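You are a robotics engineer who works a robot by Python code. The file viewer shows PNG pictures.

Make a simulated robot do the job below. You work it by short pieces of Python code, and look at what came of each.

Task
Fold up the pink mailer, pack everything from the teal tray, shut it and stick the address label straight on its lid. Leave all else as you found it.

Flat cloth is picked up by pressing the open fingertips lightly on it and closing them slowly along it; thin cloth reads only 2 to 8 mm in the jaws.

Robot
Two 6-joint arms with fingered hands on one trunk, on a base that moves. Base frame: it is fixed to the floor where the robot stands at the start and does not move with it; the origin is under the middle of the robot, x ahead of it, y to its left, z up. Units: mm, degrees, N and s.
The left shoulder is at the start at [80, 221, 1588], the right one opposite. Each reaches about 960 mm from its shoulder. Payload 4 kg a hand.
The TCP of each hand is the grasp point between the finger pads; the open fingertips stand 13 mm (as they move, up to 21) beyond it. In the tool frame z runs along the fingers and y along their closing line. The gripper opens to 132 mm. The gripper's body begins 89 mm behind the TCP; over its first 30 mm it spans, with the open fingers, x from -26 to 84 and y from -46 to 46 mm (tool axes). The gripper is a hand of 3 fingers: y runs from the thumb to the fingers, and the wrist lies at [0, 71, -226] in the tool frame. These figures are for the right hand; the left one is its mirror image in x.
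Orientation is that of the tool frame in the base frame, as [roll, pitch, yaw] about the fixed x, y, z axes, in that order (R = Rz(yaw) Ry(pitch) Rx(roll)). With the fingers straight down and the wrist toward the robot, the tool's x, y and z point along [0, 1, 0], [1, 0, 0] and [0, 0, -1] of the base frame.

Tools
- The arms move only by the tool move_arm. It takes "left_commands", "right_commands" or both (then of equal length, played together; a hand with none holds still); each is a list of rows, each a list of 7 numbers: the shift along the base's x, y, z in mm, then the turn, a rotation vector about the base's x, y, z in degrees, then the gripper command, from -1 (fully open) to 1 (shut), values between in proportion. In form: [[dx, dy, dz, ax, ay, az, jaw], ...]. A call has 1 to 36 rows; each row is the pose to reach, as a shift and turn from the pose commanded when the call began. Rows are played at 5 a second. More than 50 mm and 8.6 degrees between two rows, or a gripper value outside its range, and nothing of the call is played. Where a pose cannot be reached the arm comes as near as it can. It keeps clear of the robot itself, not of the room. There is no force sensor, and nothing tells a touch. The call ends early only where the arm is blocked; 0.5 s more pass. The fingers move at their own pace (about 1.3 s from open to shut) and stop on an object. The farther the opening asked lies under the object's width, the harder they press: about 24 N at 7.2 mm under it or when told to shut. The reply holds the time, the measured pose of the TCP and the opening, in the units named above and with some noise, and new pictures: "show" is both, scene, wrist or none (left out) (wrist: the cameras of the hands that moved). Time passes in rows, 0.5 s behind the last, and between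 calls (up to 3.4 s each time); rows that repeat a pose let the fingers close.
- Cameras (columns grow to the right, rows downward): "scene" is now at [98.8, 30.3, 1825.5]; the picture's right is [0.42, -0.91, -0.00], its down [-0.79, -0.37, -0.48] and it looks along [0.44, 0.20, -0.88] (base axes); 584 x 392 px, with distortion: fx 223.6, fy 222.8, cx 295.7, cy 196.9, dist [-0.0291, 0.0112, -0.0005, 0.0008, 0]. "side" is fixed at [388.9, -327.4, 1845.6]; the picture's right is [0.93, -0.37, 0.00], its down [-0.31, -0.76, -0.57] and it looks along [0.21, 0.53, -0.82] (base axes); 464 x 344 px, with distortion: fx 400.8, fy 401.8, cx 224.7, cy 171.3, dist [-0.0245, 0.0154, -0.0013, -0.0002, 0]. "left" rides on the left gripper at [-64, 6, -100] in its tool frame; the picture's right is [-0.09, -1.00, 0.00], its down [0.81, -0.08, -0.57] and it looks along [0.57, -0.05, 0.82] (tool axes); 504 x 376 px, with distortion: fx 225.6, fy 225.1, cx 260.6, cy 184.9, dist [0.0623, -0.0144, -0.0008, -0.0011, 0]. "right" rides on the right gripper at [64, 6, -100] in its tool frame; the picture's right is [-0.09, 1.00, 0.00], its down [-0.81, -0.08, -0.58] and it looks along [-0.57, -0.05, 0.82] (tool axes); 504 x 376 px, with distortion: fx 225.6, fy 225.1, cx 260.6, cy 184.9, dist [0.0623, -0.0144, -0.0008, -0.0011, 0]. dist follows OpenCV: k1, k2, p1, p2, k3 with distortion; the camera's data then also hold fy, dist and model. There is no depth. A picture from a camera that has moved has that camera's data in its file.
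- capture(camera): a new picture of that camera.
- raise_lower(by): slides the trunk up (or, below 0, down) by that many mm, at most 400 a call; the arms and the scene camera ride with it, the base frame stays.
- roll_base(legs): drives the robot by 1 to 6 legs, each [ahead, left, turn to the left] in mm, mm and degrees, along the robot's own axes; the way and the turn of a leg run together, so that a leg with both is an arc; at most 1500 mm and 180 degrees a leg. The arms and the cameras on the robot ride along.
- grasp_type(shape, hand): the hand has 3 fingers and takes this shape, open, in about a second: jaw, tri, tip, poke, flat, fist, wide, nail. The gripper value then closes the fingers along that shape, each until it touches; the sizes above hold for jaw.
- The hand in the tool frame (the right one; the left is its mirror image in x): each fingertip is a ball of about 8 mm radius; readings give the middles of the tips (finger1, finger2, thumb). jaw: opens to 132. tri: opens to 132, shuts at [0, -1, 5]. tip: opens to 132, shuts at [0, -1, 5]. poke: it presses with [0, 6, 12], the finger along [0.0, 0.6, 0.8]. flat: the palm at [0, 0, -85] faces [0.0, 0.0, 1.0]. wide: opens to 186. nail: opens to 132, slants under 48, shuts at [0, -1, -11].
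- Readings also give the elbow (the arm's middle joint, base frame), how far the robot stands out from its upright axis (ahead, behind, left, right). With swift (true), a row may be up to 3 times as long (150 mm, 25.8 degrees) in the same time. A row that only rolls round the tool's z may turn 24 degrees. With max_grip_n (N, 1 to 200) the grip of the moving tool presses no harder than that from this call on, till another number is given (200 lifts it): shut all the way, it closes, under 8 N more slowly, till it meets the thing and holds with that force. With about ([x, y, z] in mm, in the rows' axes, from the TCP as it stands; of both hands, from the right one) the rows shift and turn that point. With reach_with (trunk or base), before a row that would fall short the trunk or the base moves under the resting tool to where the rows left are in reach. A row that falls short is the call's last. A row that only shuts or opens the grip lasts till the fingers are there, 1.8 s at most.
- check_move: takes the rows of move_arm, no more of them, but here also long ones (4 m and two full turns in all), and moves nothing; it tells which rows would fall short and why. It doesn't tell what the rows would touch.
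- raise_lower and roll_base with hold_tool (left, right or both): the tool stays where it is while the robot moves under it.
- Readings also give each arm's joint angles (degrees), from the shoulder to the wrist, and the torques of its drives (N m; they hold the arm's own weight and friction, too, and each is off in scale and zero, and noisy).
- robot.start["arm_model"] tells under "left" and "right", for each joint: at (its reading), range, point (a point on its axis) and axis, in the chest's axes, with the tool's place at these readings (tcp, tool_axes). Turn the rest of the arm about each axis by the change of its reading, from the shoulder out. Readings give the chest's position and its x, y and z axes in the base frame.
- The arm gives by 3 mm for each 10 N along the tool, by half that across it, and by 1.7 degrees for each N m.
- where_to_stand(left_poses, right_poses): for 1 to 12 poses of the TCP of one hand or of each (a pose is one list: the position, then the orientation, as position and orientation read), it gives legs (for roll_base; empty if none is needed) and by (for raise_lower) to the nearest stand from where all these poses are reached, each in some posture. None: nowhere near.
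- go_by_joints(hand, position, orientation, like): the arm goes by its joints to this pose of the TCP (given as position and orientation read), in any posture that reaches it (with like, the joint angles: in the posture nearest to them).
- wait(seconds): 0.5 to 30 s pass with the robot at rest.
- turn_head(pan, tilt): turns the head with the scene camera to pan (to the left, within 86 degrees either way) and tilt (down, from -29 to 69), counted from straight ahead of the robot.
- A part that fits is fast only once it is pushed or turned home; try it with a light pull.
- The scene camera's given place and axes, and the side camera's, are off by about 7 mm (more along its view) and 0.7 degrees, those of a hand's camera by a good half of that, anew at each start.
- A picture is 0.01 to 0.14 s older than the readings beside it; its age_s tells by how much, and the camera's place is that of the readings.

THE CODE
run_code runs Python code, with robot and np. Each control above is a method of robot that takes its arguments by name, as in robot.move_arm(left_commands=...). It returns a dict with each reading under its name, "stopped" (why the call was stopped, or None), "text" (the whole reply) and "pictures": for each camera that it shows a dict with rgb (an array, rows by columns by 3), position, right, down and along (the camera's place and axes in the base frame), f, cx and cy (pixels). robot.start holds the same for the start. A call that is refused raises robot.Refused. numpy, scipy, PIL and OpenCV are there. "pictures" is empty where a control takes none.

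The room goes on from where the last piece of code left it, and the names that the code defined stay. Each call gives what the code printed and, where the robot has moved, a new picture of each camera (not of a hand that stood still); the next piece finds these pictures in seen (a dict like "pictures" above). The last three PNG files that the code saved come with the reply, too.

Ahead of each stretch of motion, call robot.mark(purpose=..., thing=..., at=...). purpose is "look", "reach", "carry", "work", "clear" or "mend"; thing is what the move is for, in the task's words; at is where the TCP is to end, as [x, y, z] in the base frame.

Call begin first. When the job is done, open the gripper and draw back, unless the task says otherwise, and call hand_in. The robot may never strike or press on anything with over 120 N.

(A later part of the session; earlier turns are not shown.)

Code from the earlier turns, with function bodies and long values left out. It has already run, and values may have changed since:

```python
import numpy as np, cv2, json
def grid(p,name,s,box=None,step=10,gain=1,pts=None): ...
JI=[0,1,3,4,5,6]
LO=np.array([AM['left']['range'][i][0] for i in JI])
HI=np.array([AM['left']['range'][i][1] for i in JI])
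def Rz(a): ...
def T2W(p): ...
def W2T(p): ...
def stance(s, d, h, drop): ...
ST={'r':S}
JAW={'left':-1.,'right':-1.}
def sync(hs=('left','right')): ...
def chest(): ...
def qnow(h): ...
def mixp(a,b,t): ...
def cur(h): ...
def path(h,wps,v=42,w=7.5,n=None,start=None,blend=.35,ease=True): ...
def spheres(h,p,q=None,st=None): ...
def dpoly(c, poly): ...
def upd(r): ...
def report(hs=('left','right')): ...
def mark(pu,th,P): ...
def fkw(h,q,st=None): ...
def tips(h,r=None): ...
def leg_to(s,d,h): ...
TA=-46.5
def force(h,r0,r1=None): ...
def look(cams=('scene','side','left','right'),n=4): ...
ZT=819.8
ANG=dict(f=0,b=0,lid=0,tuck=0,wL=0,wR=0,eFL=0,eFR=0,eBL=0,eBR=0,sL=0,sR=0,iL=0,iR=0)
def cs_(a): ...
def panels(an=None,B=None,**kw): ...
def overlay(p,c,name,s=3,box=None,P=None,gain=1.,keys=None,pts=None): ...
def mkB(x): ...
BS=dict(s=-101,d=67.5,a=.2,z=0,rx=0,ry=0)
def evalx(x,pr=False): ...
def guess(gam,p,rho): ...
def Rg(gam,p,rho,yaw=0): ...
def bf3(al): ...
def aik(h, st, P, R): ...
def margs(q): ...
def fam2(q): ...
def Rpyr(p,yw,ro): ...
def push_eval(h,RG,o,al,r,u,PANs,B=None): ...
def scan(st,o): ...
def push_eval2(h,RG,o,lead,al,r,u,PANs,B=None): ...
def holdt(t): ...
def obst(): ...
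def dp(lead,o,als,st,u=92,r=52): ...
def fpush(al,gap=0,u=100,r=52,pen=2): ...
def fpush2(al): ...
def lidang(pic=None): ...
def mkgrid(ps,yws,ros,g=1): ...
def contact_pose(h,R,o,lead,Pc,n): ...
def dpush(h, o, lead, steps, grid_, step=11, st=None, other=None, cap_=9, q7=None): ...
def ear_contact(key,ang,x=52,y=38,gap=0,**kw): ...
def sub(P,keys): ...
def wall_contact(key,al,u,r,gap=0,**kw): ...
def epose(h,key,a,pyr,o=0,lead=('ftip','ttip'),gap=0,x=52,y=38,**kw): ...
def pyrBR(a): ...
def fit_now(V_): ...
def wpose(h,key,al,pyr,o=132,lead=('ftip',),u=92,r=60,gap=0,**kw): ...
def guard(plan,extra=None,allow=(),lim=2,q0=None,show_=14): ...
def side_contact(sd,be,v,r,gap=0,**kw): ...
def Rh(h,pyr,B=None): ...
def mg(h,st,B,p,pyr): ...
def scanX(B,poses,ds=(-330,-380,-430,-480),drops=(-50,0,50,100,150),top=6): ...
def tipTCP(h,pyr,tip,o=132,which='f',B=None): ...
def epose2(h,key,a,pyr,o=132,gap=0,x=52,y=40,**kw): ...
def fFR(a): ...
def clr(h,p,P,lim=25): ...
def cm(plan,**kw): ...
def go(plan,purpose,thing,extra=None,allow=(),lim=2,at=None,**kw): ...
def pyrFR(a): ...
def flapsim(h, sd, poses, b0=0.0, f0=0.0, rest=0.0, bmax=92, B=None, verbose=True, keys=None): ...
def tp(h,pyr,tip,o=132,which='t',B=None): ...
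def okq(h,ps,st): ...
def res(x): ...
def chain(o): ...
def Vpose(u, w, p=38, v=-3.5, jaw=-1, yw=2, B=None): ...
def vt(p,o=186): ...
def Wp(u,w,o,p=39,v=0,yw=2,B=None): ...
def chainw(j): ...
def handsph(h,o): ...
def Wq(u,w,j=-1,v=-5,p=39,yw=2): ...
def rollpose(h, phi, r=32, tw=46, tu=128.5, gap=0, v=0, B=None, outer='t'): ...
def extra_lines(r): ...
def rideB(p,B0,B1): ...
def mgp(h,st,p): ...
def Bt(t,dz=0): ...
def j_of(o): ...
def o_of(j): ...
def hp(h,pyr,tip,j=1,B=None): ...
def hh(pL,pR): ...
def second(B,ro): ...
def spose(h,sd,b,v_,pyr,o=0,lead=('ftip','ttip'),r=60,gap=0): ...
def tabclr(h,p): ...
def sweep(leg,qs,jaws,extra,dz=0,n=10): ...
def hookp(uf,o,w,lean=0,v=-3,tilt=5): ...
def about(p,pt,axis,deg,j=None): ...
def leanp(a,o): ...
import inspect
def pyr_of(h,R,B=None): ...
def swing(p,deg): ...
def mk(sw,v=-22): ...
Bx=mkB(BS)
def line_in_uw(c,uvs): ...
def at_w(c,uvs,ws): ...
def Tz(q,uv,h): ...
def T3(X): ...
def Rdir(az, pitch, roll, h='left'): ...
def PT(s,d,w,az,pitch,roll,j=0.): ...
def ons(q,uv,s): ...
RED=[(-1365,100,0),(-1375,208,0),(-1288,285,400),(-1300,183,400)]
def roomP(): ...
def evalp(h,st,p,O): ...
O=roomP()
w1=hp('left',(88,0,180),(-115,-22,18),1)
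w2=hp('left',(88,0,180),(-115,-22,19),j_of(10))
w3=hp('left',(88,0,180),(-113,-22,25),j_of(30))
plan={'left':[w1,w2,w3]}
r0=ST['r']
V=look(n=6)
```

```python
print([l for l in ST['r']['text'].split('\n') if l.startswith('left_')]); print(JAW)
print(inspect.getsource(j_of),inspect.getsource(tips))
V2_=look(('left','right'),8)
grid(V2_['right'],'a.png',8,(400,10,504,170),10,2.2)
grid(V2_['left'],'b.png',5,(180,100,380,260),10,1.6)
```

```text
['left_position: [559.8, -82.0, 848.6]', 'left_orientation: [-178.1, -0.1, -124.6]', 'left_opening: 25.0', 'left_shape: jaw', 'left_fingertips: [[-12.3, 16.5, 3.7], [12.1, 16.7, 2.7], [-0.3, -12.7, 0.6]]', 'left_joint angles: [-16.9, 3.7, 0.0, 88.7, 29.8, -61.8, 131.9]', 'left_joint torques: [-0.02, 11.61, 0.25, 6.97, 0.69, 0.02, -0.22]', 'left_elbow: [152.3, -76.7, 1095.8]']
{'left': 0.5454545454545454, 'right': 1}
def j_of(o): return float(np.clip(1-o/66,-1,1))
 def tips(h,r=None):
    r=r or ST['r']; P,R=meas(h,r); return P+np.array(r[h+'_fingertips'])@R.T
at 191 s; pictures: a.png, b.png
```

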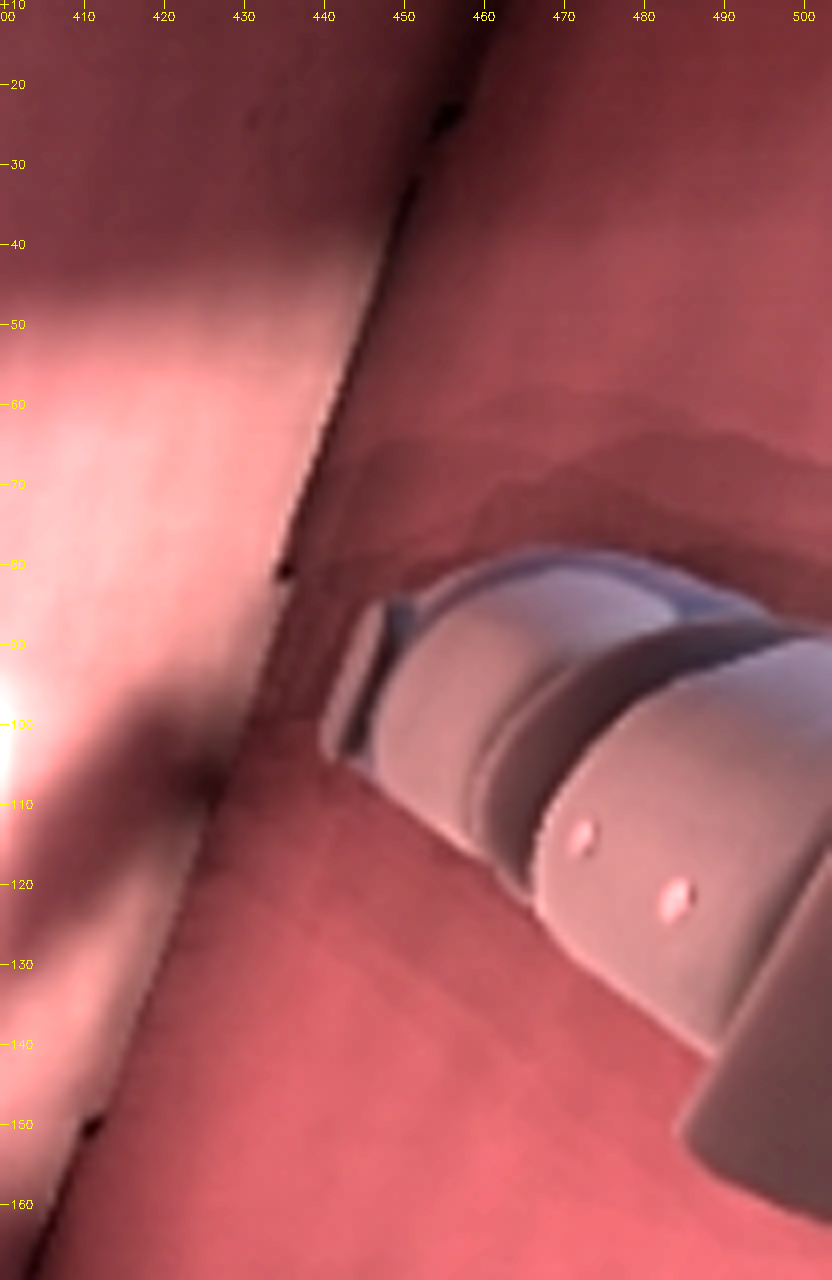

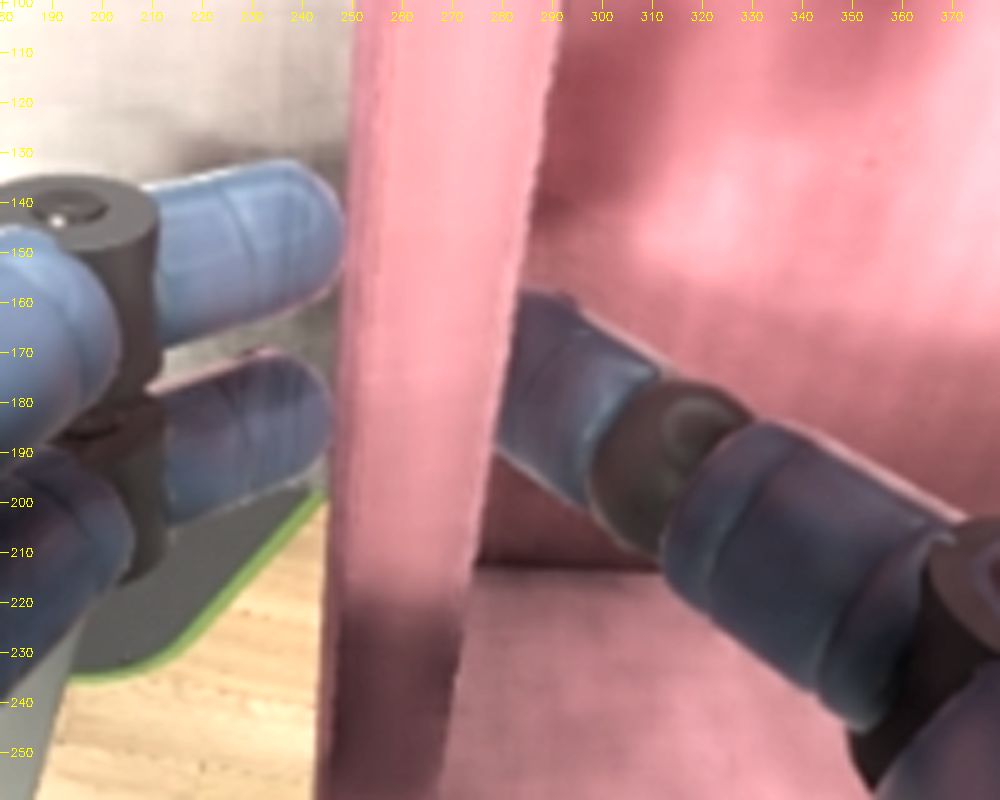

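```python
for st_ in [(-720,-300,-20,230),(-700,-300,-20,260),(-700,-300,-30,260),(-680,-300,-20,280),(-680,-300,-10,280)]:
    st=stance(*st_); print(st_)
    print('  tray -90',[evalp('left',st,PT(*a,-90,0),O)[:2] for a in [(-1426,305,15,100,45),(-1426,305,15,80,45),(-1400,228,15,110,35),(-1329,187,20,90,45),(-1283,282,15,70,70)]])
    print('  tray +90',[evalp('left',st,PT(*a,90,0),O)[:2] for a in [(-1426,305,15,78,50),(-1400,228,15,110,50),(-1329,187,20,80,60),(-1283,282,15,70,70)]])
    for s0 in (-365,-440):
      for ro in (-90,90):
        print('  box',s0,ro,[[evalp('left',st,PT(s0+du,95,15,az,pi,ro,0),O)[0] for az,pi in [(-90,60),(-90,75),(-45,75),(-5,75),(45,85),(85,85)]] for du in (60,0,-60)])
```

```text
(-720, -300, -20, 230)
  tray -90 [(30, 21), (40, -8), (8, -11), (42, 16), (42, 20)]
  tray +90 [(27, 12), (8, -8), (9, 19), (7, 65)]
  box -365 -90 [[21, -99, 42, -99, -99, -99], [15, 9, 36, 26, 17, -99], [9, 3, 31, 29, 13, 27]]
  box -365 90 [[53, -99, -99, -99, -99, -99], [51, 38, -99, -99, -99, -99], [46, 37, 8, -99, -99, -4]]
  box -440 -90 [[13, 7, 34, 27, 16, -99], [8, 1, 30, 30, 12, 26], [3, -3, 25, 33, 8, 25]]
  box -440 90 [[51, 38, -99, -99, -99, -99], [43, 37, 8, -99, -99, -6], [35, 37, 7, -15, -25, -13]]
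(-700, -300, -20, 260)
  tray -90 [(35, 21), (39, -8), (15, -11), (40, 16), (40, 20)]
  tray +90 [(26, 12), (6, -8), (7, 19), (6, 65)]
  box -365 -90 [[16, -99, 36, 24, -99, -99], [10, 3, 30, 26, 14, -99], [4, -2, 25, 29, 10, 22]]
  box -365 90 [[48, 36, -99, -99, -99, -99], [47, 34, -99, -99, -99, -99], [38, 32, 5, -99, -99, -11]]
  box -440 -90 [[8, 2, 29, 27, 13, 24], [3, -3, 24, 30, 9, 22], [-1, -8, 20, 32, 5, 21]]
  box -440 90 [[46, 33, 6, -99, -99, -99], [36, 32, 4, -17, -25, -13], [28, 33, 4, -19, -31, -19]]
(-700, -300, -30, 260)
  tray -90 [(31, 21), (25, -8), (22, -11), (24, 16), (26, 20)]
  tray +90 [(28, 12), (7, -8), (11, 19), (8, 65)]
  box -365 -90 [[14, 7, 34, 22, 18, -99], [9, 1, 29, 24, 15, 21], [3, -3, 25, 27, 11, 19]]
  box -365 90 [[45, 33, -99, -99, -99, -99], [41, 31, 3, -99, -20, -7], [32, 30, 1, -20, -28, -14]]
  box -440 -90 [[7, 0, 28, 25, 14, 20], [2, -5, 24, 28, 10, 19], [-2, -9, 20, 26, 7, 18]]
  box -440 90 [[39, 30, 2, -17, -23, -9], [30, 30, 1, -20, -29, -15], [23, 27, 2, -22, -34, -21]]
(-680, -300, -20, 280)
  tray -90 [(38, 21), (37, -8), (20, -11), (38, 16), (37, 20)]
  tray +90 [(27, 12), (7, -8), (7, 19), (6, 65)]
  box -365 -90 [[12, 5, 31, 24, -99, -99], [6, 0, 26, 26, 11, 22], [1, -6, 21, 29, 8, 19]]
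  box -365 90 [[45, 33, -99, -99, -99, -99], [42, 30, 4, -99, -99, -99], [33, 29, 2, -19, -29, -16]]
  box -440 -90 [[5, -2, 25, 27, 10, 21], [0, -7, 20, 30, 7, 19], [-5, -12, 16, 27, 3, 18]]
  box -440 90 [[40, 30, 3, -99, -99, -10], [31, 29, 2, -20, -30, -17], [23, 28, 2, -21, -36, -23]]
(-680, -300, -10, 280)
  tray -90 [(31, 21), (52, -8), (13, -11), (45, 16), (40, 20)]
  tray +90 [(21, 12), (-99, 0), (5, 19), (5, 65)]
  box -365 -90 [[-99, -99, -99, -99, -99, -99], [7, -99, 27, 29, -99, -99], [2, -4, 22, 32, 6, 23]]
  box -365 90 [[48, -99, -99, -99, -99, -99], [46, 34, -99, -99, -99, -99], [39, 32, 6, -99, -99, -99]]
  box -440 -90 [[6, 0, 26, 30, 9, -99], [0, -6, 21, 33, 5, 22], [-4, -11, 16, 33, 1, 21]]
  box -440 90 [[46, 33, -99, -99, -99, -99], [37, 32, 5, -99, -99, -99], [29, 32, 5, -18, -32, -21]]
at 191 s; pictures: none, as the robot has not moved
```

```python
ANG.update(sL=90,iL=180,eFL=90,eBL=90,f=88,b=91)
BS2=dict(BS); BS2.update(s=-368,d=108,a=-8); B2=mkB(BS2)
g=hp('left',(88,0,180),(-114.5,-22,26),1)
def rideL(t):
    b=dict(BS); 
    for k in 'sda': b[k]=BS[k]+(BS2[k]-BS[k])*t
    b['d']+=10*np.sin(np.pi*t)*0
    return rideB(g,Bx,mkB(b)),b
dr=path('left',[rideL(t)[0] for t in np.linspace(.1,1,10)],v=36,start=g)
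plL=[g,g,g]+dr
pr=cur('right')
up1=(pr[0]+Bx.R@np.array([18,-10,105.]),pr[1],1)
ch=chest(); park=(ch[0]+ch[1]@np.array([380,-250,-370.]),ch[1]@Rz(25)@chest()[1].T@pr[1],j_of(60))
plR=path('right',[up1,park],v=42)
plan={'left':plL,'right':plR}
print(len(plL),len(plR),T3(park[0]))
for p in plR: print(np.round(Bx.inv(p[0])),end=' ')
print(guard(plan,sub(panels(),['lid','tuck','wR']),[('right','table','*')]))
st=stance(-680,-300,-22,280); 
q=qnow('right') if 'h' in str(inspect.signature(qnow)) else None
qp_,ok=aik('right',chest(),park[0][None],park[1][None]); print(qp_.round(),ok); pp=fkw('right',qp_[0],st); print('park at new stand',T3(pp[0]))
c,r_,nm=spheres('right',pp+(0,),qp_[0],st); print([ (n,T3(x).tolist()) for n,x in zip(nm,c) if n in('wrist','arm','cam')])
```

```text
12 12 [ -13. -178.  279.]
[27. -2. 31.] [34. -5. 69.] [ 40. -19. 105.] [ 44. -47. 132.] [ 47. -78. 155.] [  50. -111.  176.] [  52. -145.  196.] [  55. -178.  216.] [  58. -212.  236.] [  60. -245.  257.] [  62. -270.  272.] [  63. -282.  279.] left 12 rows, margin [ 86.  67.  55. 122.  18.  41.] end [ 21.   5.  87.  42. -97.  85.] | lid/cam 13@0
right 12 rows, margin [ 94.  72.  14. 149.   0.  11.] end [   7.    6.  133.   -8. -115. -161.] | tuck/wrist 10@0
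   hand-hand 58@0
   NOT OK [('right', 'ik', 8, 5), ('right', 'ik', 9, 26), ('right', 'ik', 10, 43), ('right', 'ik', 11, 52)]
False
[[   8.    6.  133.   -8. -124. -161.]] [ True]
park at new stand [-304.  -40.  116.]
[('cam', [-233.0, -75.0, 215.0]), ('cam', [-245.0, -49.0, 226.0]), ('wrist', [-283.0, -26.0, 351.0]), ('arm', [-408.0, -246.0, 118.0]), ('arm', [-390.0, -213.0, 153.0]), ('arm', [-371.0, -180.0, 188.0]), ('arm', [-352.0, -147.0, 223.0]), ('arm', [-333.0, -114.0, 257.0]), ('arm', [-315.0, -81.0, 292.0]), ('arm', [-296.0, -48.0, 327.0]), ('arm', [-435.0, -293.0, 376.0]), ('arm', [-427.0, -280.0, 302.0]), ('arm', [-420.0, -266.0, 228.0]), ('arm', [-412.0, -253.0, 155.0])]
at 191 s; pictures: none, as the robot has not moved
```

```python
stN=stance(-680,-300,-22,280)
def carry_st(p,stA,stB):
    # pose that, riding with the chest from stA to stB, becomes p
    M=stA[1]@stB[1].T; return (stA[0]+M@(p[0]-stB[0]),M@p[1],p[2])
for cand in [(-150,-20,210,35,35,45),(-140,0,230,40,40,60),(-120,0,230,45,30,60),(-120,20,250,50,45,60)]:
    pN=PT(*cand,j_of(50)); park=carry_st(pN,chest(),stN); print(cand,mgp('right',stN,pN),T3(park[0]))
pN=PT(-140,0,230,40,40,60,j_of(50)); park=carry_st(pN,chest(),stN)
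plR=path('right',[up1,park],v=44,w=8)
plan={'left':plL,'right':plR}
for p in plR: print(np.round(Bx.inv(p[0])),end=' ')
print(guard(plan,sub(panels(),['lid','tuck','wR']),[('right','table','*')]))
```

```text
(-150, -20, 210, 35, 35, 45) (-44, [44, 26, 108, 52, -160, -24]) [ 145. -155.  375.]
(-140, 0, 230, 40, 40, 60) (-49, [41, 33, 101, 68, -165, 4]) [ 154. -134.  396.]
(-120, 0, 230, 45, 30, 60) (-47, [43, 36, 90, 65, -162, -12]) [ 175. -134.  395.]
(-120, 20, 250, 50, 45, 60) (-54, [36, 42, 91, 41, -169, -24]) [ 174. -113.  416.]
[28. -2. 33.] [35. -6. 76.] [ 49. -21. 113.] [ 63. -40. 140.] [ 77. -58. 163.] [ 90. -76. 184.] [103. -93. 204.] [ 117. -111.  223.] [ 130. -129.  242.] [ 143. -147.  261.] [ 156. -165.  280.] [ 169. -182.  299.] [ 182. -200.  318.] [ 195. -218.  337.] [ 208. -236.  356.] [ 221. -254.  375.] [ 231. -267.  389.] [ 236. -273.  396.] left 18 rows, margin [ 86.  67.  55. 122.  18.  41.] end [ 21.   5.  87.  42. -97.  85.] | lid/cam 13@0
right 18 rows, margin [54. 85. 37. 78.  0. 61.] end [  53.   39.   99.   86. -115.   13.] | tuck/wrist 10@0
   hand-hand 58@0
   NOT OK [('right', 'ik', 5, 7), ('right', 'ik', 6, 40), ('right', 'ik', 7, 74), ('right', 'ik', 8, 109), ('right', 'ik', 9, 146), ('right', 'ik', 10, 187), ('right', 'ik', 11, 232), ('right', 'ik', 12, 283), ('right', 'ik', 13, 318), ('right', 'ik', 14, 329), ('right', 'ik', 15, 328), ('right', 'ik', 16, 322), ('right', 'ik', 17, 318)]
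False
at 191 s; pictures: none, as the robot has not moved
```

```python
from scipy.spatial.transform import Rotation as Rot
def angd(A,B): return np.degrees(np.linalg.norm(Rot.from_matrix(A@B.T).as_rotvec()))
res=[]
for s,d,w in [(-150,-20,200),(-150,40,160),(-100,60,160),(-120,100,180),(-200,-60,150)]:
    Ps=[];keys=[]
    for az in range(-60,70,15):
        for pi in (10,25,40,55,70,85):
            for ro in range(-30,151,30):
                Ps.append(PT(s,d,w,az,pi,ro)); keys.append((s,d,w,az,pi,ro))
    q,ok=aik('right',stN,np.array([p[0] for p in Ps]),np.array([p[1] for p in Ps])); m=margs(q)
    for p,k,o,mm,qq in zip(Ps,keys,ok,m,q):
        if o and mm>15: res.append((round(angd(carry_st(p,chest(),stN)[1],pr[1])),int(mm),k,qq.round().astype(int).tolist()))
res.sort(); 
for r_ in res[:14]: print(r_)
print(LO,HI)
```

```text
(76, 16, (-150, 40, 160, 30, 10, -30), [46, 8, 112, 45, -99, -99])
(76, 18, (-100, 60, 160, 30, 10, -30), [46, 15, 102, 44, -97, -101])
(76, 19, (-120, 100, 180, 30, 10, -30), [41, 16, 104, 42, -96, -95])
(77, 15, (-120, 100, 180, -45, 70, 150), [19, 16, 124, 16, -84, 157])
(77, 20, (-100, 60, 160, -45, 70, 150), [26, 12, 126, 21, -82, 152])
(86, 16, (-100, 60, 160, -45, 55, 150), [26, 1, 130, 24, -63, 144])
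(86, 17, (-120, 100, 180, -45, 55, 150), [19, 5, 130, 16, -64, 150])
(86, 24, (-150, 40, 160, 15, 10, -30), [45, 0, 122, 37, -91, -87])
(86, 25, (-100, 60, 160, 15, 10, -30), [45, 7, 113, 37, -89, -88])
(86, 26, (-120, 100, 180, 15, 10, -30), [39, 9, 115, 34, -89, -82])
(89, 15, (-150, 40, 160, -30, 70, 150), [28, 7, 132, 35, -89, 142])
(89, 16, (-100, 60, 160, 0, 25, -30), [37, 6, 124, 13, -99, -72])
(89, 22, (-100, 60, 160, -60, 70, 120), [25, 14, 124, 25, -90, 138])
(89, 24, (-120, 100, 180, -60, 70, 120), [19, 18, 122, 20, -91, 142])
[-107.  -66.    2. -164. -115. -172.] [107. 124. 147. 164. 115. 172.]
at 191 s; pictures: none, as the robot has not moved
```

```python
res=[]
for s,d,w in [(-130,200,110),(-130,260,110),(-100,150,110),(-100,220,110),(-60,100,110),(-60,180,110)]:
    Ps=[];keys=[]
    for az in range(-60,110,15):
        for pi in (25,40,55,70,85):
            for ro in range(-90,181,15):
                Ps.append(PT(s,d,w,az,pi,ro)); keys.append((s,d,w,az,pi,ro))
    q,ok=aik('right',stN,np.array([p[0] for p in Ps]),np.array([p[1] for p in Ps])); m=margs(q)
    for p,k,o,mm,qq in zip(Ps,keys,ok,m,q):
        if o and mm>10: res.append((round(angd(carry_st(p,chest(),stN)[1],pr[1])),int(mm),k,qq.round().astype(int).tolist()))
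res.sort(); 
for r_ in res[:14]: print(r_)
```

```text
(5, 13, (-100, 150, 110, 105, 70, 0), [16, 40, 78, -12, -101, -147])
(5, 13, (-60, 100, 110, 105, 70, 0), [22, 38, 82, -10, -102, -153])
(5, 15, (-130, 200, 110, 105, 70, 0), [11, 43, 71, -14, -99, -142])
(5, 20, (-60, 180, 110, 105, 70, 0), [17, 48, 63, -12, -94, -146])
(5, 21, (-100, 220, 110, 105, 70, 0), [12, 49, 60, -13, -94, -141])
(5, 24, (-130, 260, 110, 105, 70, 0), [8, 53, 52, -14, -91, -137])
(7, 14, (-60, 100, 110, 90, 70, -15), [24, 36, 85, -6, -100, -151])
(7, 15, (-100, 150, 110, 90, 70, -15), [17, 37, 82, -9, -100, -145])
(7, 17, (-130, 200, 110, 90, 70, -15), [12, 41, 76, -10, -98, -140])
(7, 21, (-60, 180, 110, 90, 70, -15), [18, 45, 68, -8, -93, -145])
(7, 22, (-100, 220, 110, 90, 70, -15), [13, 46, 66, -10, -93, -140])
(7, 24, (-130, 260, 110, 90, 70, -15), [9, 50, 59, -11, -90, -136])
(12, 10, (-100, 150, 110, 90, 70, 0), [16, 39, 79, -16, -105, -134])
(12, 10, (-100, 150, 110, 105, 55, 0), [19, 48, 61, -3, -105, -147])
at 191 s; pictures: none, as the robot has not moved
```

```python
pN=PT(-95,160,115,100,70,-5,j_of(40)); park=carry_st(pN,chest(),stN); print(mgp('right',stN,pN),T3(park[0]))
up1=(pr[0]+Bx.R@np.array([22,-6,108.]),pr[1],1)
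plR=path('right',[up1,park],v=44,w=8)
plL=[g,g,g]+path('left',[rideL(t)[0] for t in np.linspace(.1,1,10)],v=28,start=g)
plan={'left':plL,'right':plR}
for i,p in enumerate(plR): print(np.round(Bx.inv(p[0])),np.round(Bx.inv(plL[min(i,len(plL)-1)][0])))
r=go(plan,'carry','pink mailer',sub(panels(),['lid','tuck','wR']),allow=[('right','table','*')],show='none',max_grip_n=40)
BS.update(BS2); Bx=mkB(BS)
print(np.round(Bx.inv(tips('left'))))
V=look()
overlay(V['side'],'side','a.png',3,(100,120,400,344),panels(),1.2)
overlay(V['scene'],'scene','b.png',5,(220,120,390,250),panels(),1.2)
overlay(V['left'],'left','c.png',2,None,panels(),1.2)
```

```text
(14, [16, 41, 77, -11, -100, -146]) [193.  30. 282.]
[28. -1. 31.] [-115.  -22.   31.]
[36. -3. 71.] [-115.  -22.   31.]
[ 53.  -9. 107.] [-115.  -22.   31.]
[ 80. -21. 134.] [-128.  -16.   31.]
[111. -34. 158.] [-151.   -5.   31.]
[143. -48. 179.] [-175.    7.   31.]
[175. -62. 199.] [-199.   18.   31.]
[207. -76. 219.] [-222.   29.   31.]
[240. -90. 239.] [-246.   41.   31.]
[ 272. -105.  260.] [-269.   52.   31.]
[ 296. -115.  275.] [-293.   64.   31.]
[ 307. -120.  282.] [-316.   75.   31.]
left 14 rows, margin [ 86.  67.  55. 122.  18.  41.] end [ 21.   5.  87.  42. -97.  85.] | lid/cam 13@0
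right 14 rows, margin [ 91.  83.  52. 149.  14.  26.] end [  16.   41.   77.  -11. -101. -146.] | tuck/wrist 10@0
   hand-hand 59@0
left T [-484.   103.5  850.4] err [ 1.4  0.4 -0.4] rot 0.3 open 5.9 q [ 21.   4.  88.  42. -97.  85.]
right T [ 190.7   31.1 1101.8] err [-1.2  2.4  0.1] rot 0.3 open 40.8 q [  16.   40.   79.  -11. -102. -146.]
[[-125.   -9.   26.]
 [-125.  -32.   26.]
 [-104.  -21.   28.]]
at 194 s; pictures: scene, right, left, side, a.png, b.png, c.png
```

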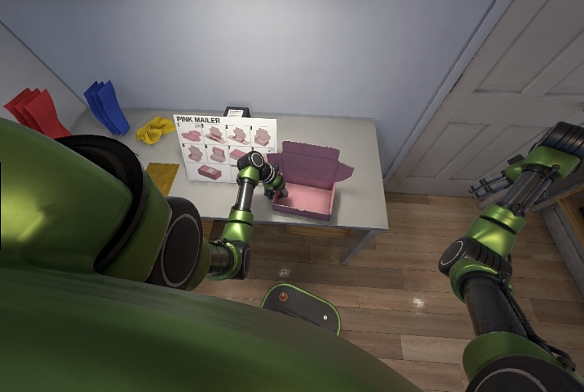

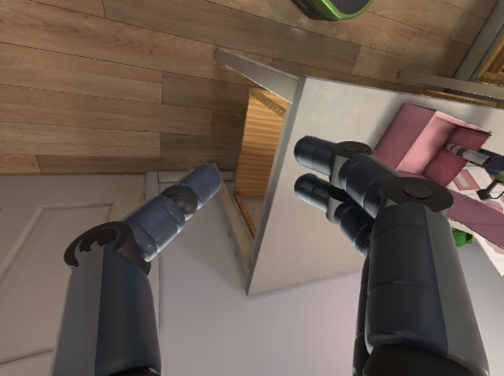

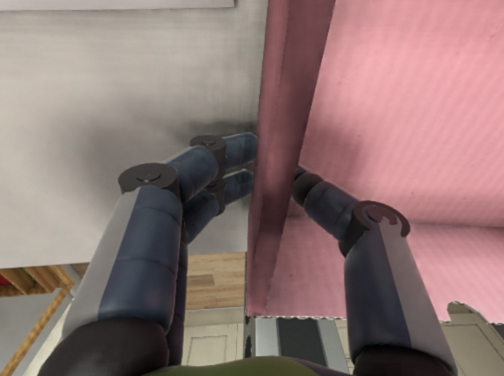

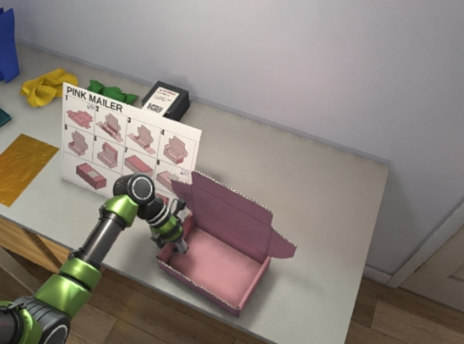

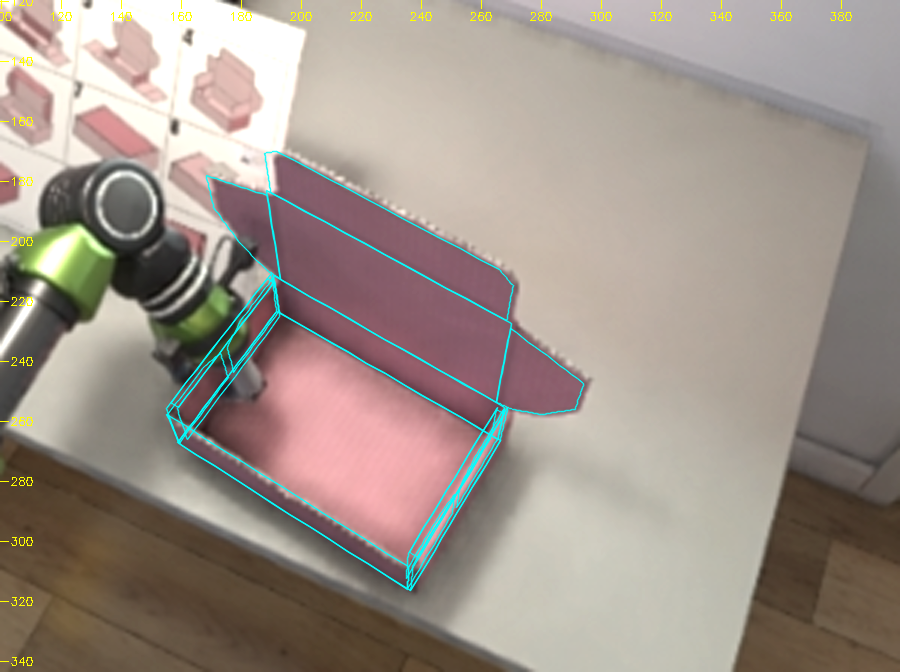

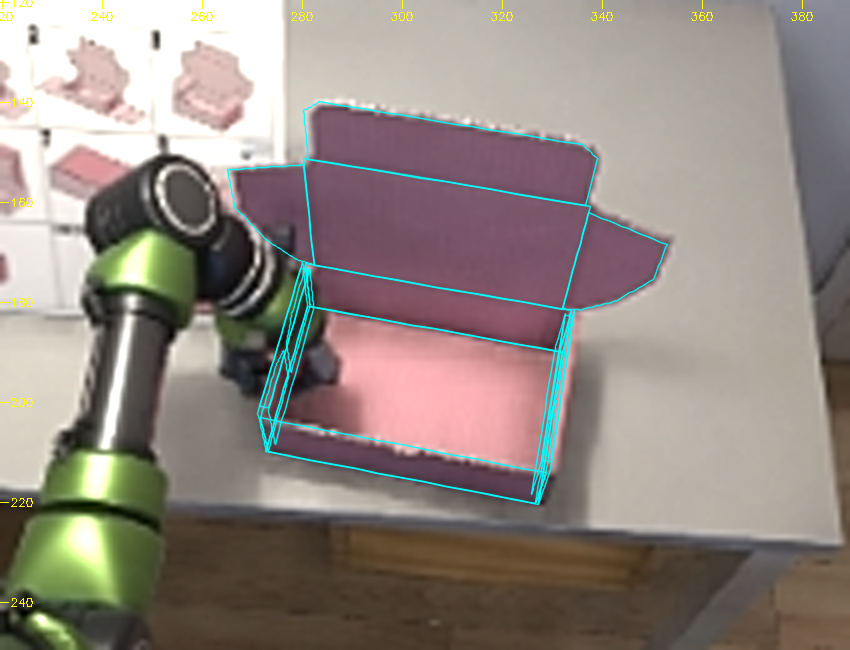

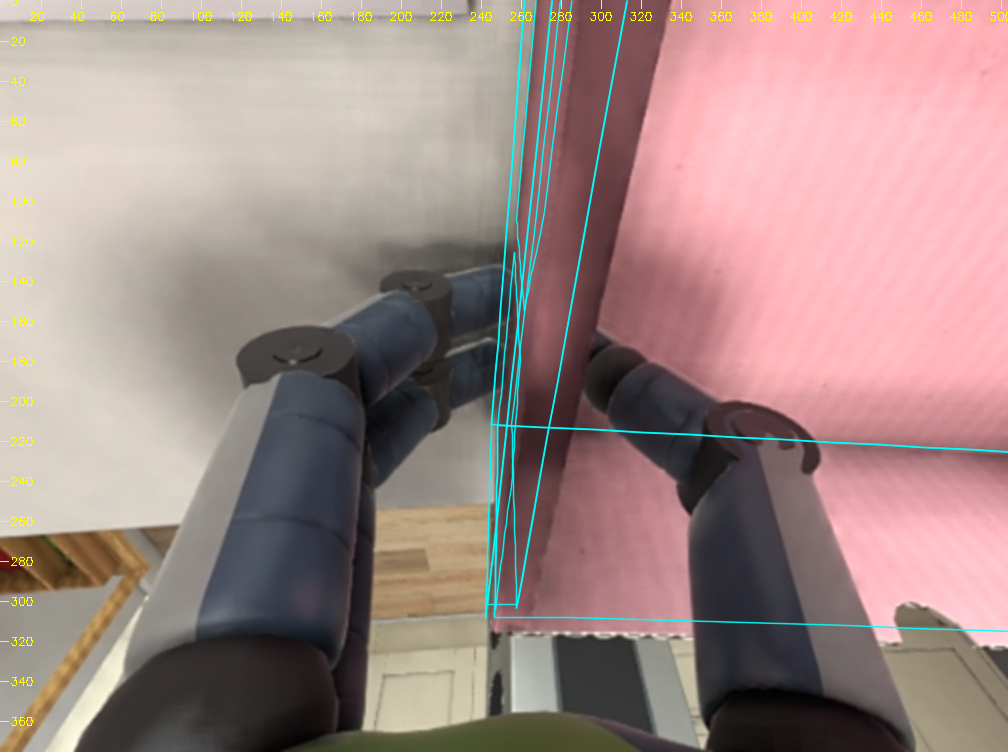

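```python
BS['s']+=2; BS['d']+=1; Bx=mkB(BS)
stN=stance(-680,-300,-22,280)
for c in [(-1130,200,230,80,35,-90),(-1130,200,230,70,35,-90),(-1120,190,220,65,40,-90)]:
    pN=PT(*c,j_of(75)); print(c,evalp('left',stN,pN,O),mgp('left',stN,pN))
pN=PT(-1130,200,230,70,35,-90,j_of(75)); lk=carry_st(pN,chest(),stN); print(T3(lk[0]))
pl=cur('left')
o1=(pl[0]+Bx.R@np.array([-1.5,0,0]),pl[1],j_of(36)); o2=(pl[0]+Bx.R@np.array([-6,-8,85.]),pl[1],j_of(45))
o3=(T2W([-640,30,ZT+260]),mixp(o2,lk,.45)[1],j_of(60))
plL=[o1]+path('left',[o2,o3,lk],v=46,w=8,start=o1)
plan={'left':plL}
ex=sub(panels(),['lid','tuck','wL','f','b']); ex.update(roomP())
print(guard(plan,ex))
leg=leg_to(-680,-300,-22); print(leg)
qL=aik('left',chest(),lk[0][None],lk[1][None])[0][0]; 
ex2=dict(panels()); ex2.update(roomP())
sweep(leg,{'left':qL,'right':np.array(ST['r']['right_joint angles'])[JI]},{'left':0,'right':0},ex2,dz=-160)
```

```text
(-1130, 200, 230, 80, 35, -90) (2, 136, 'card/palm') (2, [44, -1, 144, -11, -80, 122])
(-1130, 200, 230, 70, 35, -90) (0, 148, 'card/palm') (0, [51, -4, 147, 4, -79, 111])
(-1120, 190, 220, 65, 40, -90) (-1, 155, 'card/tlink') (-1, [56, -4, 149, 14, -85, 109])
[-840.   37.  394.]
left 16 rows, margin [ 56.  55.   0. 121.   7.  61.] end [ 51.  -4. 147.   4. -80. 111.] | wL/cam 11@0
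   hand-hand 346@9
   NOT OK [('left', 'ik', 10, 10), ('left', 'ik', 11, 16), ('left', 'ik', 12, 17), ('left', 'ik', 13, 12), ('left', 'ik', 14, 5)]
False
[28.338476039686963, 333.52841228169547, -1.8000000000000114]
end stand [-679. -300. 1308.] {'left': [-1125.0, 198.0, 1054.0], 'right': [-96.0, 154.0, 944.0]} {('right', 'wR'): (37, np.float64(1.0))}
at 194 s; pictures: none, as the robot has not moved
```

```python
for st_ in [(-690,-300,-20,170),(-690,-300,-20,210),(-690,-300,-20,250),(-700,-320,-22,210),(-700,-320,-22,250)]:
    st=stance(*st_); print(st_)
    print('  tray -90',[evalp('left',st,PT(*a,-90,0),O)[0] for a in [(-1426,305,15,100,45),(-1426,305,15,80,45),(-1400,228,15,110,35),(-1329,187,20,90,45),(-1283,282,15,70,70)]],'+90',[evalp('left',st,PT(*a,90,0),O)[0] for a in [(-1426,305,15,78,50),(-1400,228,15,110,50),(-1329,187,20,80,60),(-1283,282,15,70,70)]])
    print('  transit',[evalp('left',st,PT(*a,-90,0),dict(O,**obst())) for a in [(-1160,210,170,70,45),(-1000,120,130,40,60),(-800,100,130,10,65),(-600,80,130,-10,70)]])
    for ro in (-90,90):
        print('  box',ro,[[evalp('left',st,PT(-366+du,108,15,az,pi,ro,0),O)[0] for az,pi in [(-98,60),(-98,75),(-53,75),(-8,75),(37,85),(82,85)]] for du in (60,0,-60)])
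```

```text
(-690, -300, -20, 170)
  tray -90 [23, 38, -7, 39, 40] +90 [-99, -99, 18, 18]
  transit [(20, 135, 'red/ftip'), (-99, 0, ''), (-99, 0, ''), (13, 117, 'table/ftip')]
  box -90 [[21, -99, 41, 33, -99, -99], [13, 9, 35, 35, 7, 39], [7, 3, 30, 39, 2, 36]]
  box 90 [[62, 54, -99, -99, -99, -99], [61, 51, 23, -99, -99, -99], [52, 50, 21, -2, -99, 0]]
(-690, -300, -20, 210)
  tray -90 [31, 38, 5, 39, 40] +90 [-99, -99, 14, 13]
  transit [(15, 135, 'red/ftip'), (-99, 0, ''), (-99, 0, ''), (8, 117, 'table/ftip')]
  box -90 [[15, -99, 36, 31, -99, -99], [8, 4, 30, 34, 5, 33], [3, -2, 25, 37, 1, 31]]
  box 90 [[60, 48, -99, -99, -99, -99], [55, 45, 18, -99, -99, -99], [45, 45, 16, -8, -99, -6]]
(-690, -300, -20, 250)
  tray -90 [35, 38, 14, 39, 40] +90 [27, -99, 9, 8]
  transit [(11, 135, 'red/ftip'), (-99, 0, ''), (-99, 0, ''), (4, 117, 'table/ftip')]
  box -90 [[10, -99, 31, 30, -99, -99], [4, 0, 25, 32, 3, 28], [-1, -6, 20, 35, 0, 26]]
  box 90 [[54, 42, -99, -99, -99, -99], [49, 40, 13, -99, -99, -99], [39, 39, 12, -13, -23, -12]]
(-700, -320, -22, 210)
  tray -90 [28, 38, 2, 39, 39] +90 [-99, -99, 13, 13]
  transit [(17, 135, 'red/ftip'), (-99, 0, ''), (-99, 0, ''), (10, 117, 'table/ftip')]
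  box -90 [[16, -99, 36, 33, -99, -99], [9, 5, 30, 35, 4, 35], [3, -1, 25, 38, 0, 32]]
  box 90 [[61, 49, -99, -99, -99, -99], [57, 47, 19, -99, -99, -99], [47, 45, 18, -6, -15, -5]]
(-700, -320, -22, 250)
  tray -90 [32, 38, 12, 39, 39] +90 [-99, -99, 9, 8]
  transit [(12, 135, 'red/ftip'), (-99, 0, ''), (-99, 0, ''), (6, 117, 'table/ftip')]
  box -90 [[11, 8, 31, 31, -99, -99], [4, 0, 25, 33, 2, 30], [-1, -6, 20, 36, -1, 27]]
  box 90 [[55, 44, -99, -99, -99, -99], [51, 41, 15, -99, -99, -99], [41, 40, 13, -11, -22, -11]]
at 194 s; pictures: none, as the robot has not moved
```

```python
def wristmap(h,st,ss,ds,w,R=None):
    print('w',w,'   s:',list(ss))
    for d in ds:
        row=[]
        for s in ss:
            R=Rdir(0,30,-90 if h=='left' else 90); W=T2W([s,d,ZT+w]); P=W-R@np.array([0,71,-226.])
            q,ok=aik(h,st,P[None],R[None]); m=np.minimum(q[0]-LO,HI-q[0])[:3].min()
            row.append('%4d'%m if ok[0] else '   .')
        print('d',d,''.join(row))
st=stance(-690,-300,-20,230)
for w in (250,330,420,500): wristmap('left',st,range(-1200,-500,80),(260,220,180,140,100,60),w)
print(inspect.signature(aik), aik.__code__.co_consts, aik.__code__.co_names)
```

```text
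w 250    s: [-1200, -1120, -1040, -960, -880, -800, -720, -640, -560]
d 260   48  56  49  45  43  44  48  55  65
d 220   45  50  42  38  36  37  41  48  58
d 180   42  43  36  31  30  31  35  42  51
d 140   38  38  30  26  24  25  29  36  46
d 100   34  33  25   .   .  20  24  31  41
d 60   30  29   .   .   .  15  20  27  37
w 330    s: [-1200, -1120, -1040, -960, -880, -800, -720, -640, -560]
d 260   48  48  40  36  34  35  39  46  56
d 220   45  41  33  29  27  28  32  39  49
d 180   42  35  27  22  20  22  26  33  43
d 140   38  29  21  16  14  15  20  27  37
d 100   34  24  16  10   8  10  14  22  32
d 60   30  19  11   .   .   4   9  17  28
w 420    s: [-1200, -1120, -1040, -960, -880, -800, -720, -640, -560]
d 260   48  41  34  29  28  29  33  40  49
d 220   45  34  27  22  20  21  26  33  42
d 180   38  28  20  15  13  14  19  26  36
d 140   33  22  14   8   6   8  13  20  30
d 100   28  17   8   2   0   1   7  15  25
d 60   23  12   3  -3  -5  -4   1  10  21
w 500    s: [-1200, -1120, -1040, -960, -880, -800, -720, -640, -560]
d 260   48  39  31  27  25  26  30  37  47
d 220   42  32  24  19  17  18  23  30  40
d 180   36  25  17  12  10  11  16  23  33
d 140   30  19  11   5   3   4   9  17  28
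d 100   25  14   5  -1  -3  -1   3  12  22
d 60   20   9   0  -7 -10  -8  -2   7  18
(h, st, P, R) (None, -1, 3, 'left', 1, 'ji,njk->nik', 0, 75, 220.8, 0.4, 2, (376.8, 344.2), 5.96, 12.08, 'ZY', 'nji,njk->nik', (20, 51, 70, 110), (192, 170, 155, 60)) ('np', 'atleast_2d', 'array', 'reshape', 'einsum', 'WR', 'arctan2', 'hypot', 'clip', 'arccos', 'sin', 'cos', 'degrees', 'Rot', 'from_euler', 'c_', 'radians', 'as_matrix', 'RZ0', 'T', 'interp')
at 194 s; pictures: none, as the robot has not moved
```

```python
OO=dict(O,**obst()); OO2={k:v for k,v in OO.items() if k in('beakers','greenedge','tablefront')}
for st_ in [(-700,-370,-20,240),(-700,-370,-20,290),(-720,-370,-22,260),(-700,-400,-22,290),(-700,-370,-30,290)]:
    st=stance(*st_); print(st_)
    print('  tray -90',[evalp('left',st,PT(*a,-90,0),OO2)[:2] for a in [(-1426,305,15,100,45),(-1426,305,15,80,45),(-1400,228,15,110,35),(-1329,187,20,90,45),(-1283,282,15,70,70)]],'+90',[evalp('left',st,PT(*a,90,0),O)[0] for a in [(-1426,305,15,78,50),(-1400,228,15,110,50),(-1329,187,20,80,60),(-1283,282,15,70,70)]])
    print('  transit',[evalp('left',st,PT(*a,-90,0),OO) for a in [(-1160,210,170,70,45),(-1000,160,130,40,60),(-800,150,130,10,65),(-600,100,130,-10,70)]])
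    for ro in (-90,90):
        print('  box',ro,[[evalp('left',st,PT(-366+du,108,15,az,pi,ro,0),O)[0] for az,pi in [(-98,60),(-98,75),(-53,75),(-8,75),(37,85),(82,85)]] for du in (60,0,-60)])
```

```text
(-700, -370, -20, 240)
  tray -90 [(18, 76), (44, 46), (0, 80), (47, 57), (46, 52)] +90 [-99, -99, 10, 13]
  transit [(21, 135, 'red/ftip'), (9, 62, 'card/tlink'), (8, 69, 'card/ttip'), (16, 105, 'card/ftip')]
  box -90 [[15, -99, 34, 38, -99, -99], [6, 3, 27, 40, -1, -99], [0, -4, 21, 43, -5, 33]]
  box 90 [[58, 50, -99, -99, -99, -99], [52, 47, 21, -99, -99, -99], [46, 45, 19, -99, -99, -6]]
(-700, -370, -20, 290)
  tray -90 [(26, 57), (44, 42), (10, 86), (47, 63), (42, 53)] +90 [-99, -99, 4, 6]
  transit [(17, 114, 'table/arm'), (4, 62, 'card/tlink'), (3, 69, 'card/ttip'), (12, 105, 'card/ftip')]
  box -90 [[8, -99, 27, 36, -99, -99], [1, -2, 21, 37, -2, -99], [-5, -10, 15, 38, -6, 27]]
  box 90 [[54, 43, -99, -99, -99, -99], [50, 40, 16, -99, -99, -99], [43, 37, 14, -99, -99, -13]]
(-720, -370, -22, 260)
  tray -90 [(23, 55), (43, 38), (4, 79), (46, 57), (45, 48)] +90 [-99, -99, 6, 7]
  transit [(17, 133, 'beakers/arm'), (6, 62, 'card/tlink'), (5, 69, 'card/ttip'), (15, 105, 'card/ftip')]
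  box -90 [[14, -99, 33, 36, -99, -99], [5, 2, 26, 38, 0, -99], [0, -5, 20, 40, -4, 31]]
  box 90 [[59, 48, -99, -99, -99, -99], [53, 44, -99, -99, -99, -99], [48, 42, 17, -99, -99, -7]]
(-700, -400, -22, 290)
  tray -90 [(21, 58), (43, 35), (5, 80), (46, 59), (44, 47)] +90 [-99, -99, 5, 9]
  transit [(21, 121, 'table/arm'), (8, 62, 'card/tlink'), (7, 69, 'card/ttip'), (12, 105, 'card/ftip')]
  box -90 [[9, -99, 27, 38, -99, -99], [0, -2, 20, 40, -5, 32], [-5, -10, 14, 38, -6, 29]]
  box 90 [[53, 45, -99, -99, -99, -99], [48, 41, 18, -99, -99, -99], [42, 39, 16, -9, -20, -12]]
(-700, -370, -30, 290)
  tray -90 [(33, 78), (30, 62), (15, 91), (31, 75), (32, 70)] +90 [-99, -99, 7, 7]
  transit [(15, 100, 'table/arm'), (2, 62, 'card/tlink'), (0, 69, 'card/ttip'), (6, 105, 'card/ftip')]
  box -90 [[4, 0, 24, 33, 1, 30], [-1, -7, 18, 36, -2, 26], [-7, -13, 13, 36, -6, 24]]
  box 90 [[50, 39, 15, -99, -99, -99], [45, 36, 12, -11, -20, -10], [36, 35, 11, -15, -29, -18]]
at 194 s; pictures: none, as the robot has not moved
```

```python
SN=(-705,-375,-22,250); stN=stance(*SN)
pN=PT(-1140,205,200,70,38,-90,j_of(75)); print(evalp('left',stN,pN,OO)); lk=carry_st(pN,chest(),stN); print(T3(lk[0]))
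o3=(T2W([-620,70,ZT+215]),mixp(o2,lk,.45)[1],j_of(60))
plL=[o1]+path('left',[o2,o3,lk],v=46,w=8,start=o1)
plan={'left':plL}
print(guard(plan,ex)); print(cm(plan))
leg=leg_to(*SN[:3]); print(leg)
qL=aik('left',chest(),lk[0][None],lk[1][None])[0][0]; 
sweep(leg,{'left':qL,'right':np.array(ST['r']['right_joint angles'])[JI]},{'left':0,'right':0},ex2,dz=-130)
```

```text
(15, 144, 'card/palm')
[-828.  117.  334.]
left 16 rows, margin [ 64.  57.  11. 121.   9.  53.] end [ 43.   0. 132.  -2. -70. 119.] | wL/cam 11@0
   hand-hand 349@9
True
every row is in reach
left fingertips at the last pose, as now bent (base frame): [[194.0, 403.0, 1159.0], [200.0, 390.0, 1140.0], [217.0, 404.0, 1151.0]]
[-50.63620693882056, 329.85233887273426, -1.8000000000000114]
end stand [-704. -375. 1338.] {'left': [-1135.0, 203.0, 1024.0], 'right': [-121.0, 79.0, 974.0]} {}
at 194 s; pictures: scene, side
```

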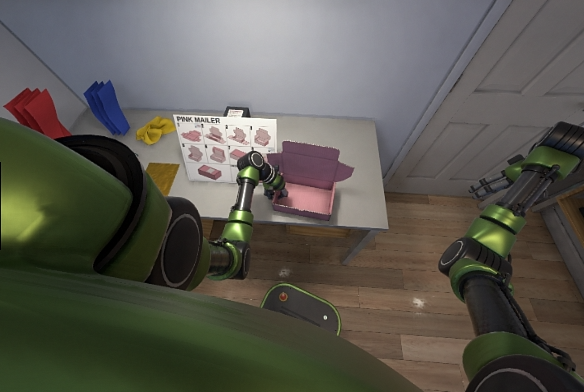

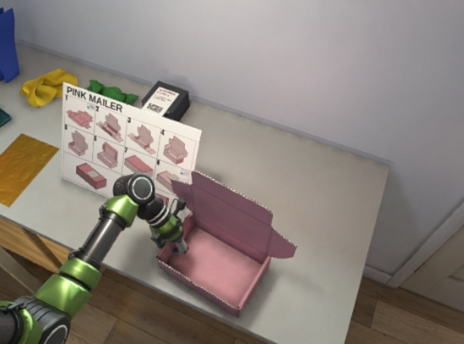

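```python
o1=(pl[0],pl[1],j_of(46)); o2=(pl[0]+Bx.R@np.array([-4,-8,85.]),pl[1],j_of(52))
plL=[o1]+path('left',[o2,o3,lk],v=46,w=8,start=o1)
plan={'left':plL}
r=go(plan,'clear','pink mailer',ex,show='none')
V=look()
overlay(V['side'],'side','a.png',4,(140,150,320,330),panels(),1.2)
grid(V['side'],'b.png',5,(140,150,320,330),10,1.2)
grid(V['left'],'c.png',2,(0,0,504,376),20,1.1)
```

```text
left 16 rows, margin [ 64.  57.  11. 121.   9.  53.] end [ 43.   0. 132.  -2. -70. 119.] | wL/cam 11@0
   hand-hand 349@9
left T [-824.7  119.7 1151.9] err [ 4.3 -0.8 -1.7] rot 0.2 open 72.7 q [ 43.  -0. 132.  -2. -70. 118.]
at 199 s; pictures: scene, left, side, a.png, b.png, c.png
```

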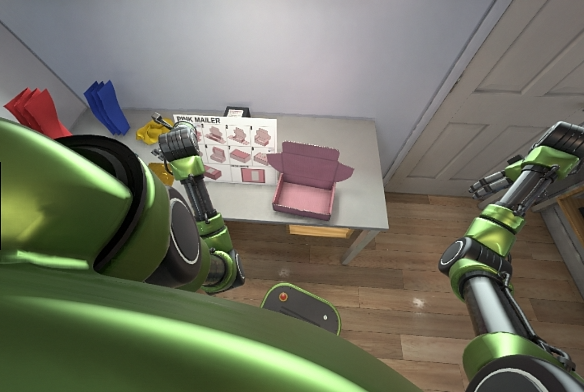

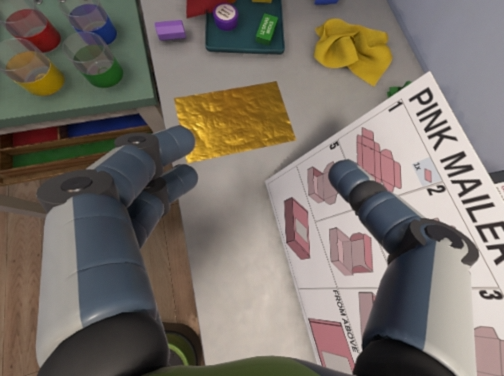

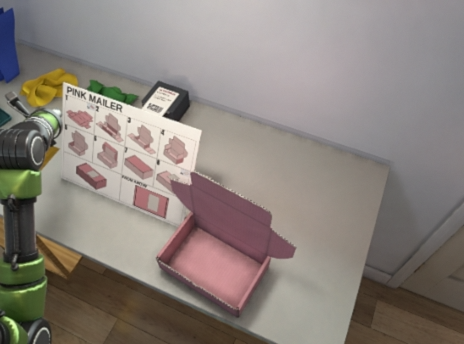

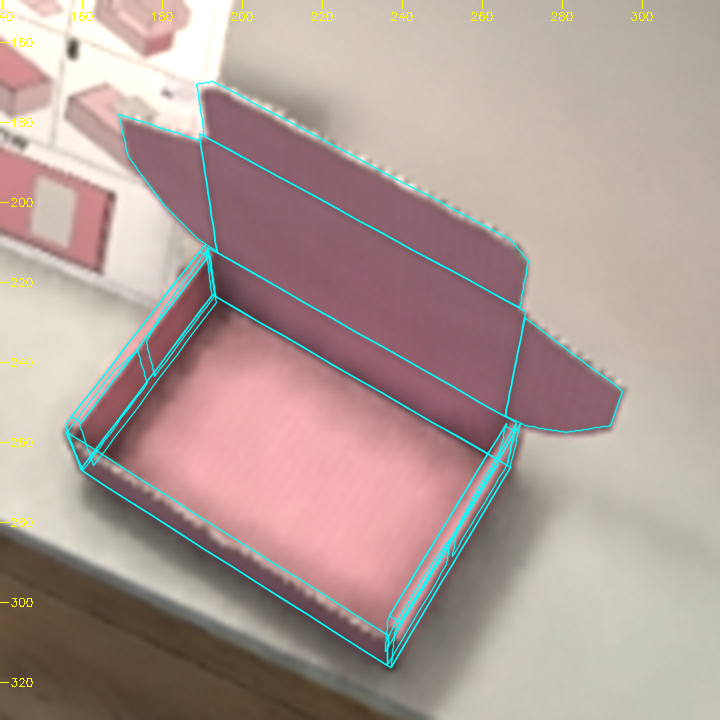

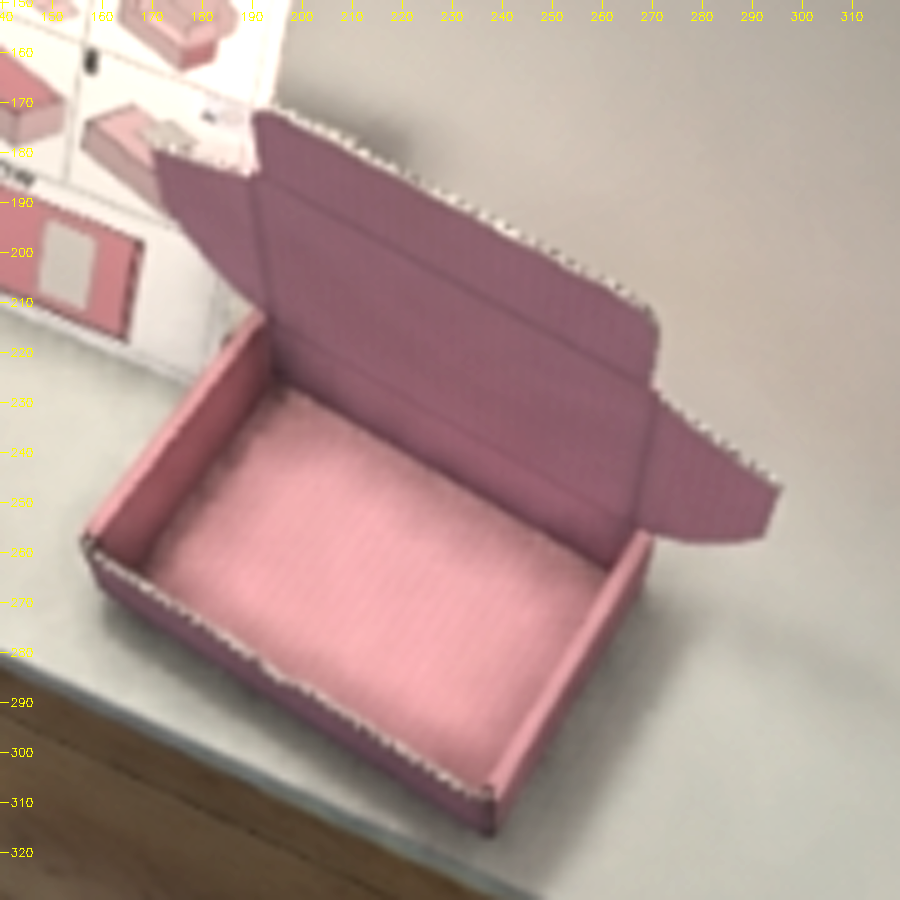

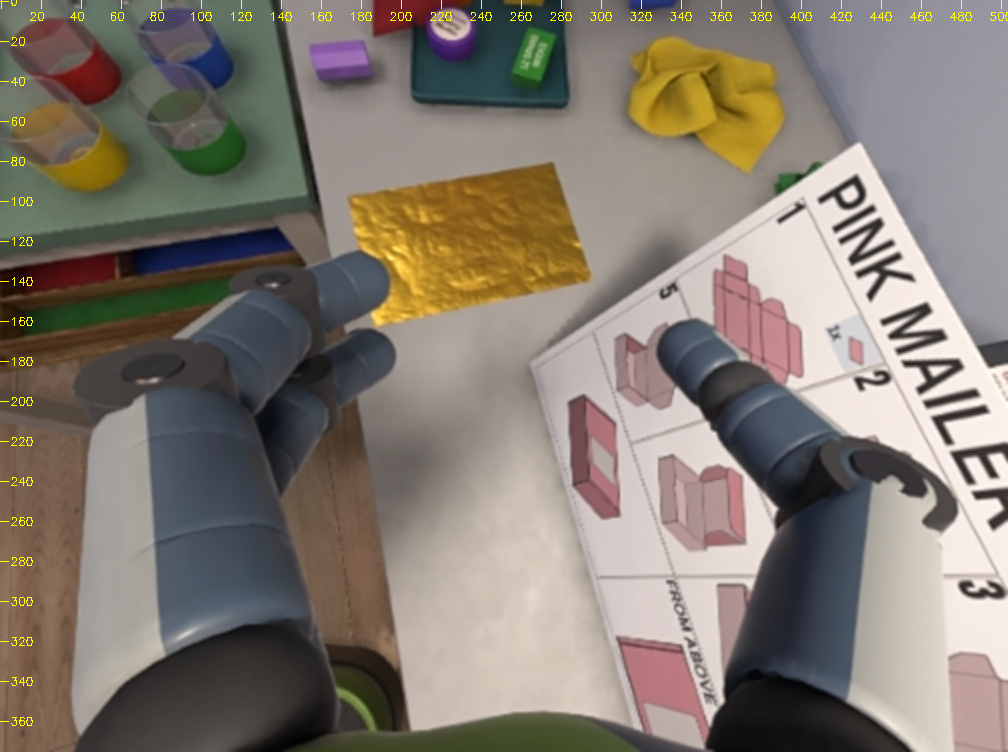

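```python
VA=V
mark('reach','things on the teal tray',T2W([-1135,203,ZT+334]))
r=upd(robot.roll_base(legs=[leg_to(*SN[:3])])); sync()
print(r['stopped'],W2T([*r['robot x, y, heading'][:2],0]).round(),r['robot x, y, heading'][2]-TA-90); report(['left','right'])
V=look(); VB=V
grid(V['left'],'a.png',2,(0,0,504,376),20,1.1)
grid(V['left'],'b.png',5,(150,0,380,180),10,1.2)
```

```text
None [-705. -376.    0.] -22.0
left T [-1135.8   204.8  1152.4] err [0. 0. 0.] rot 0.0 open 72.8 q [ 43.  -0. 132.  -2. -70. 118.]
right T [-120.8   82.4 1102. ] err [0. 0. 0.] rot 0.0 open 40.8 q [  16.   40.   79.  -11. -102. -146.]
at 202 s; pictures: scene, right, left, side, a.png, b.png
```

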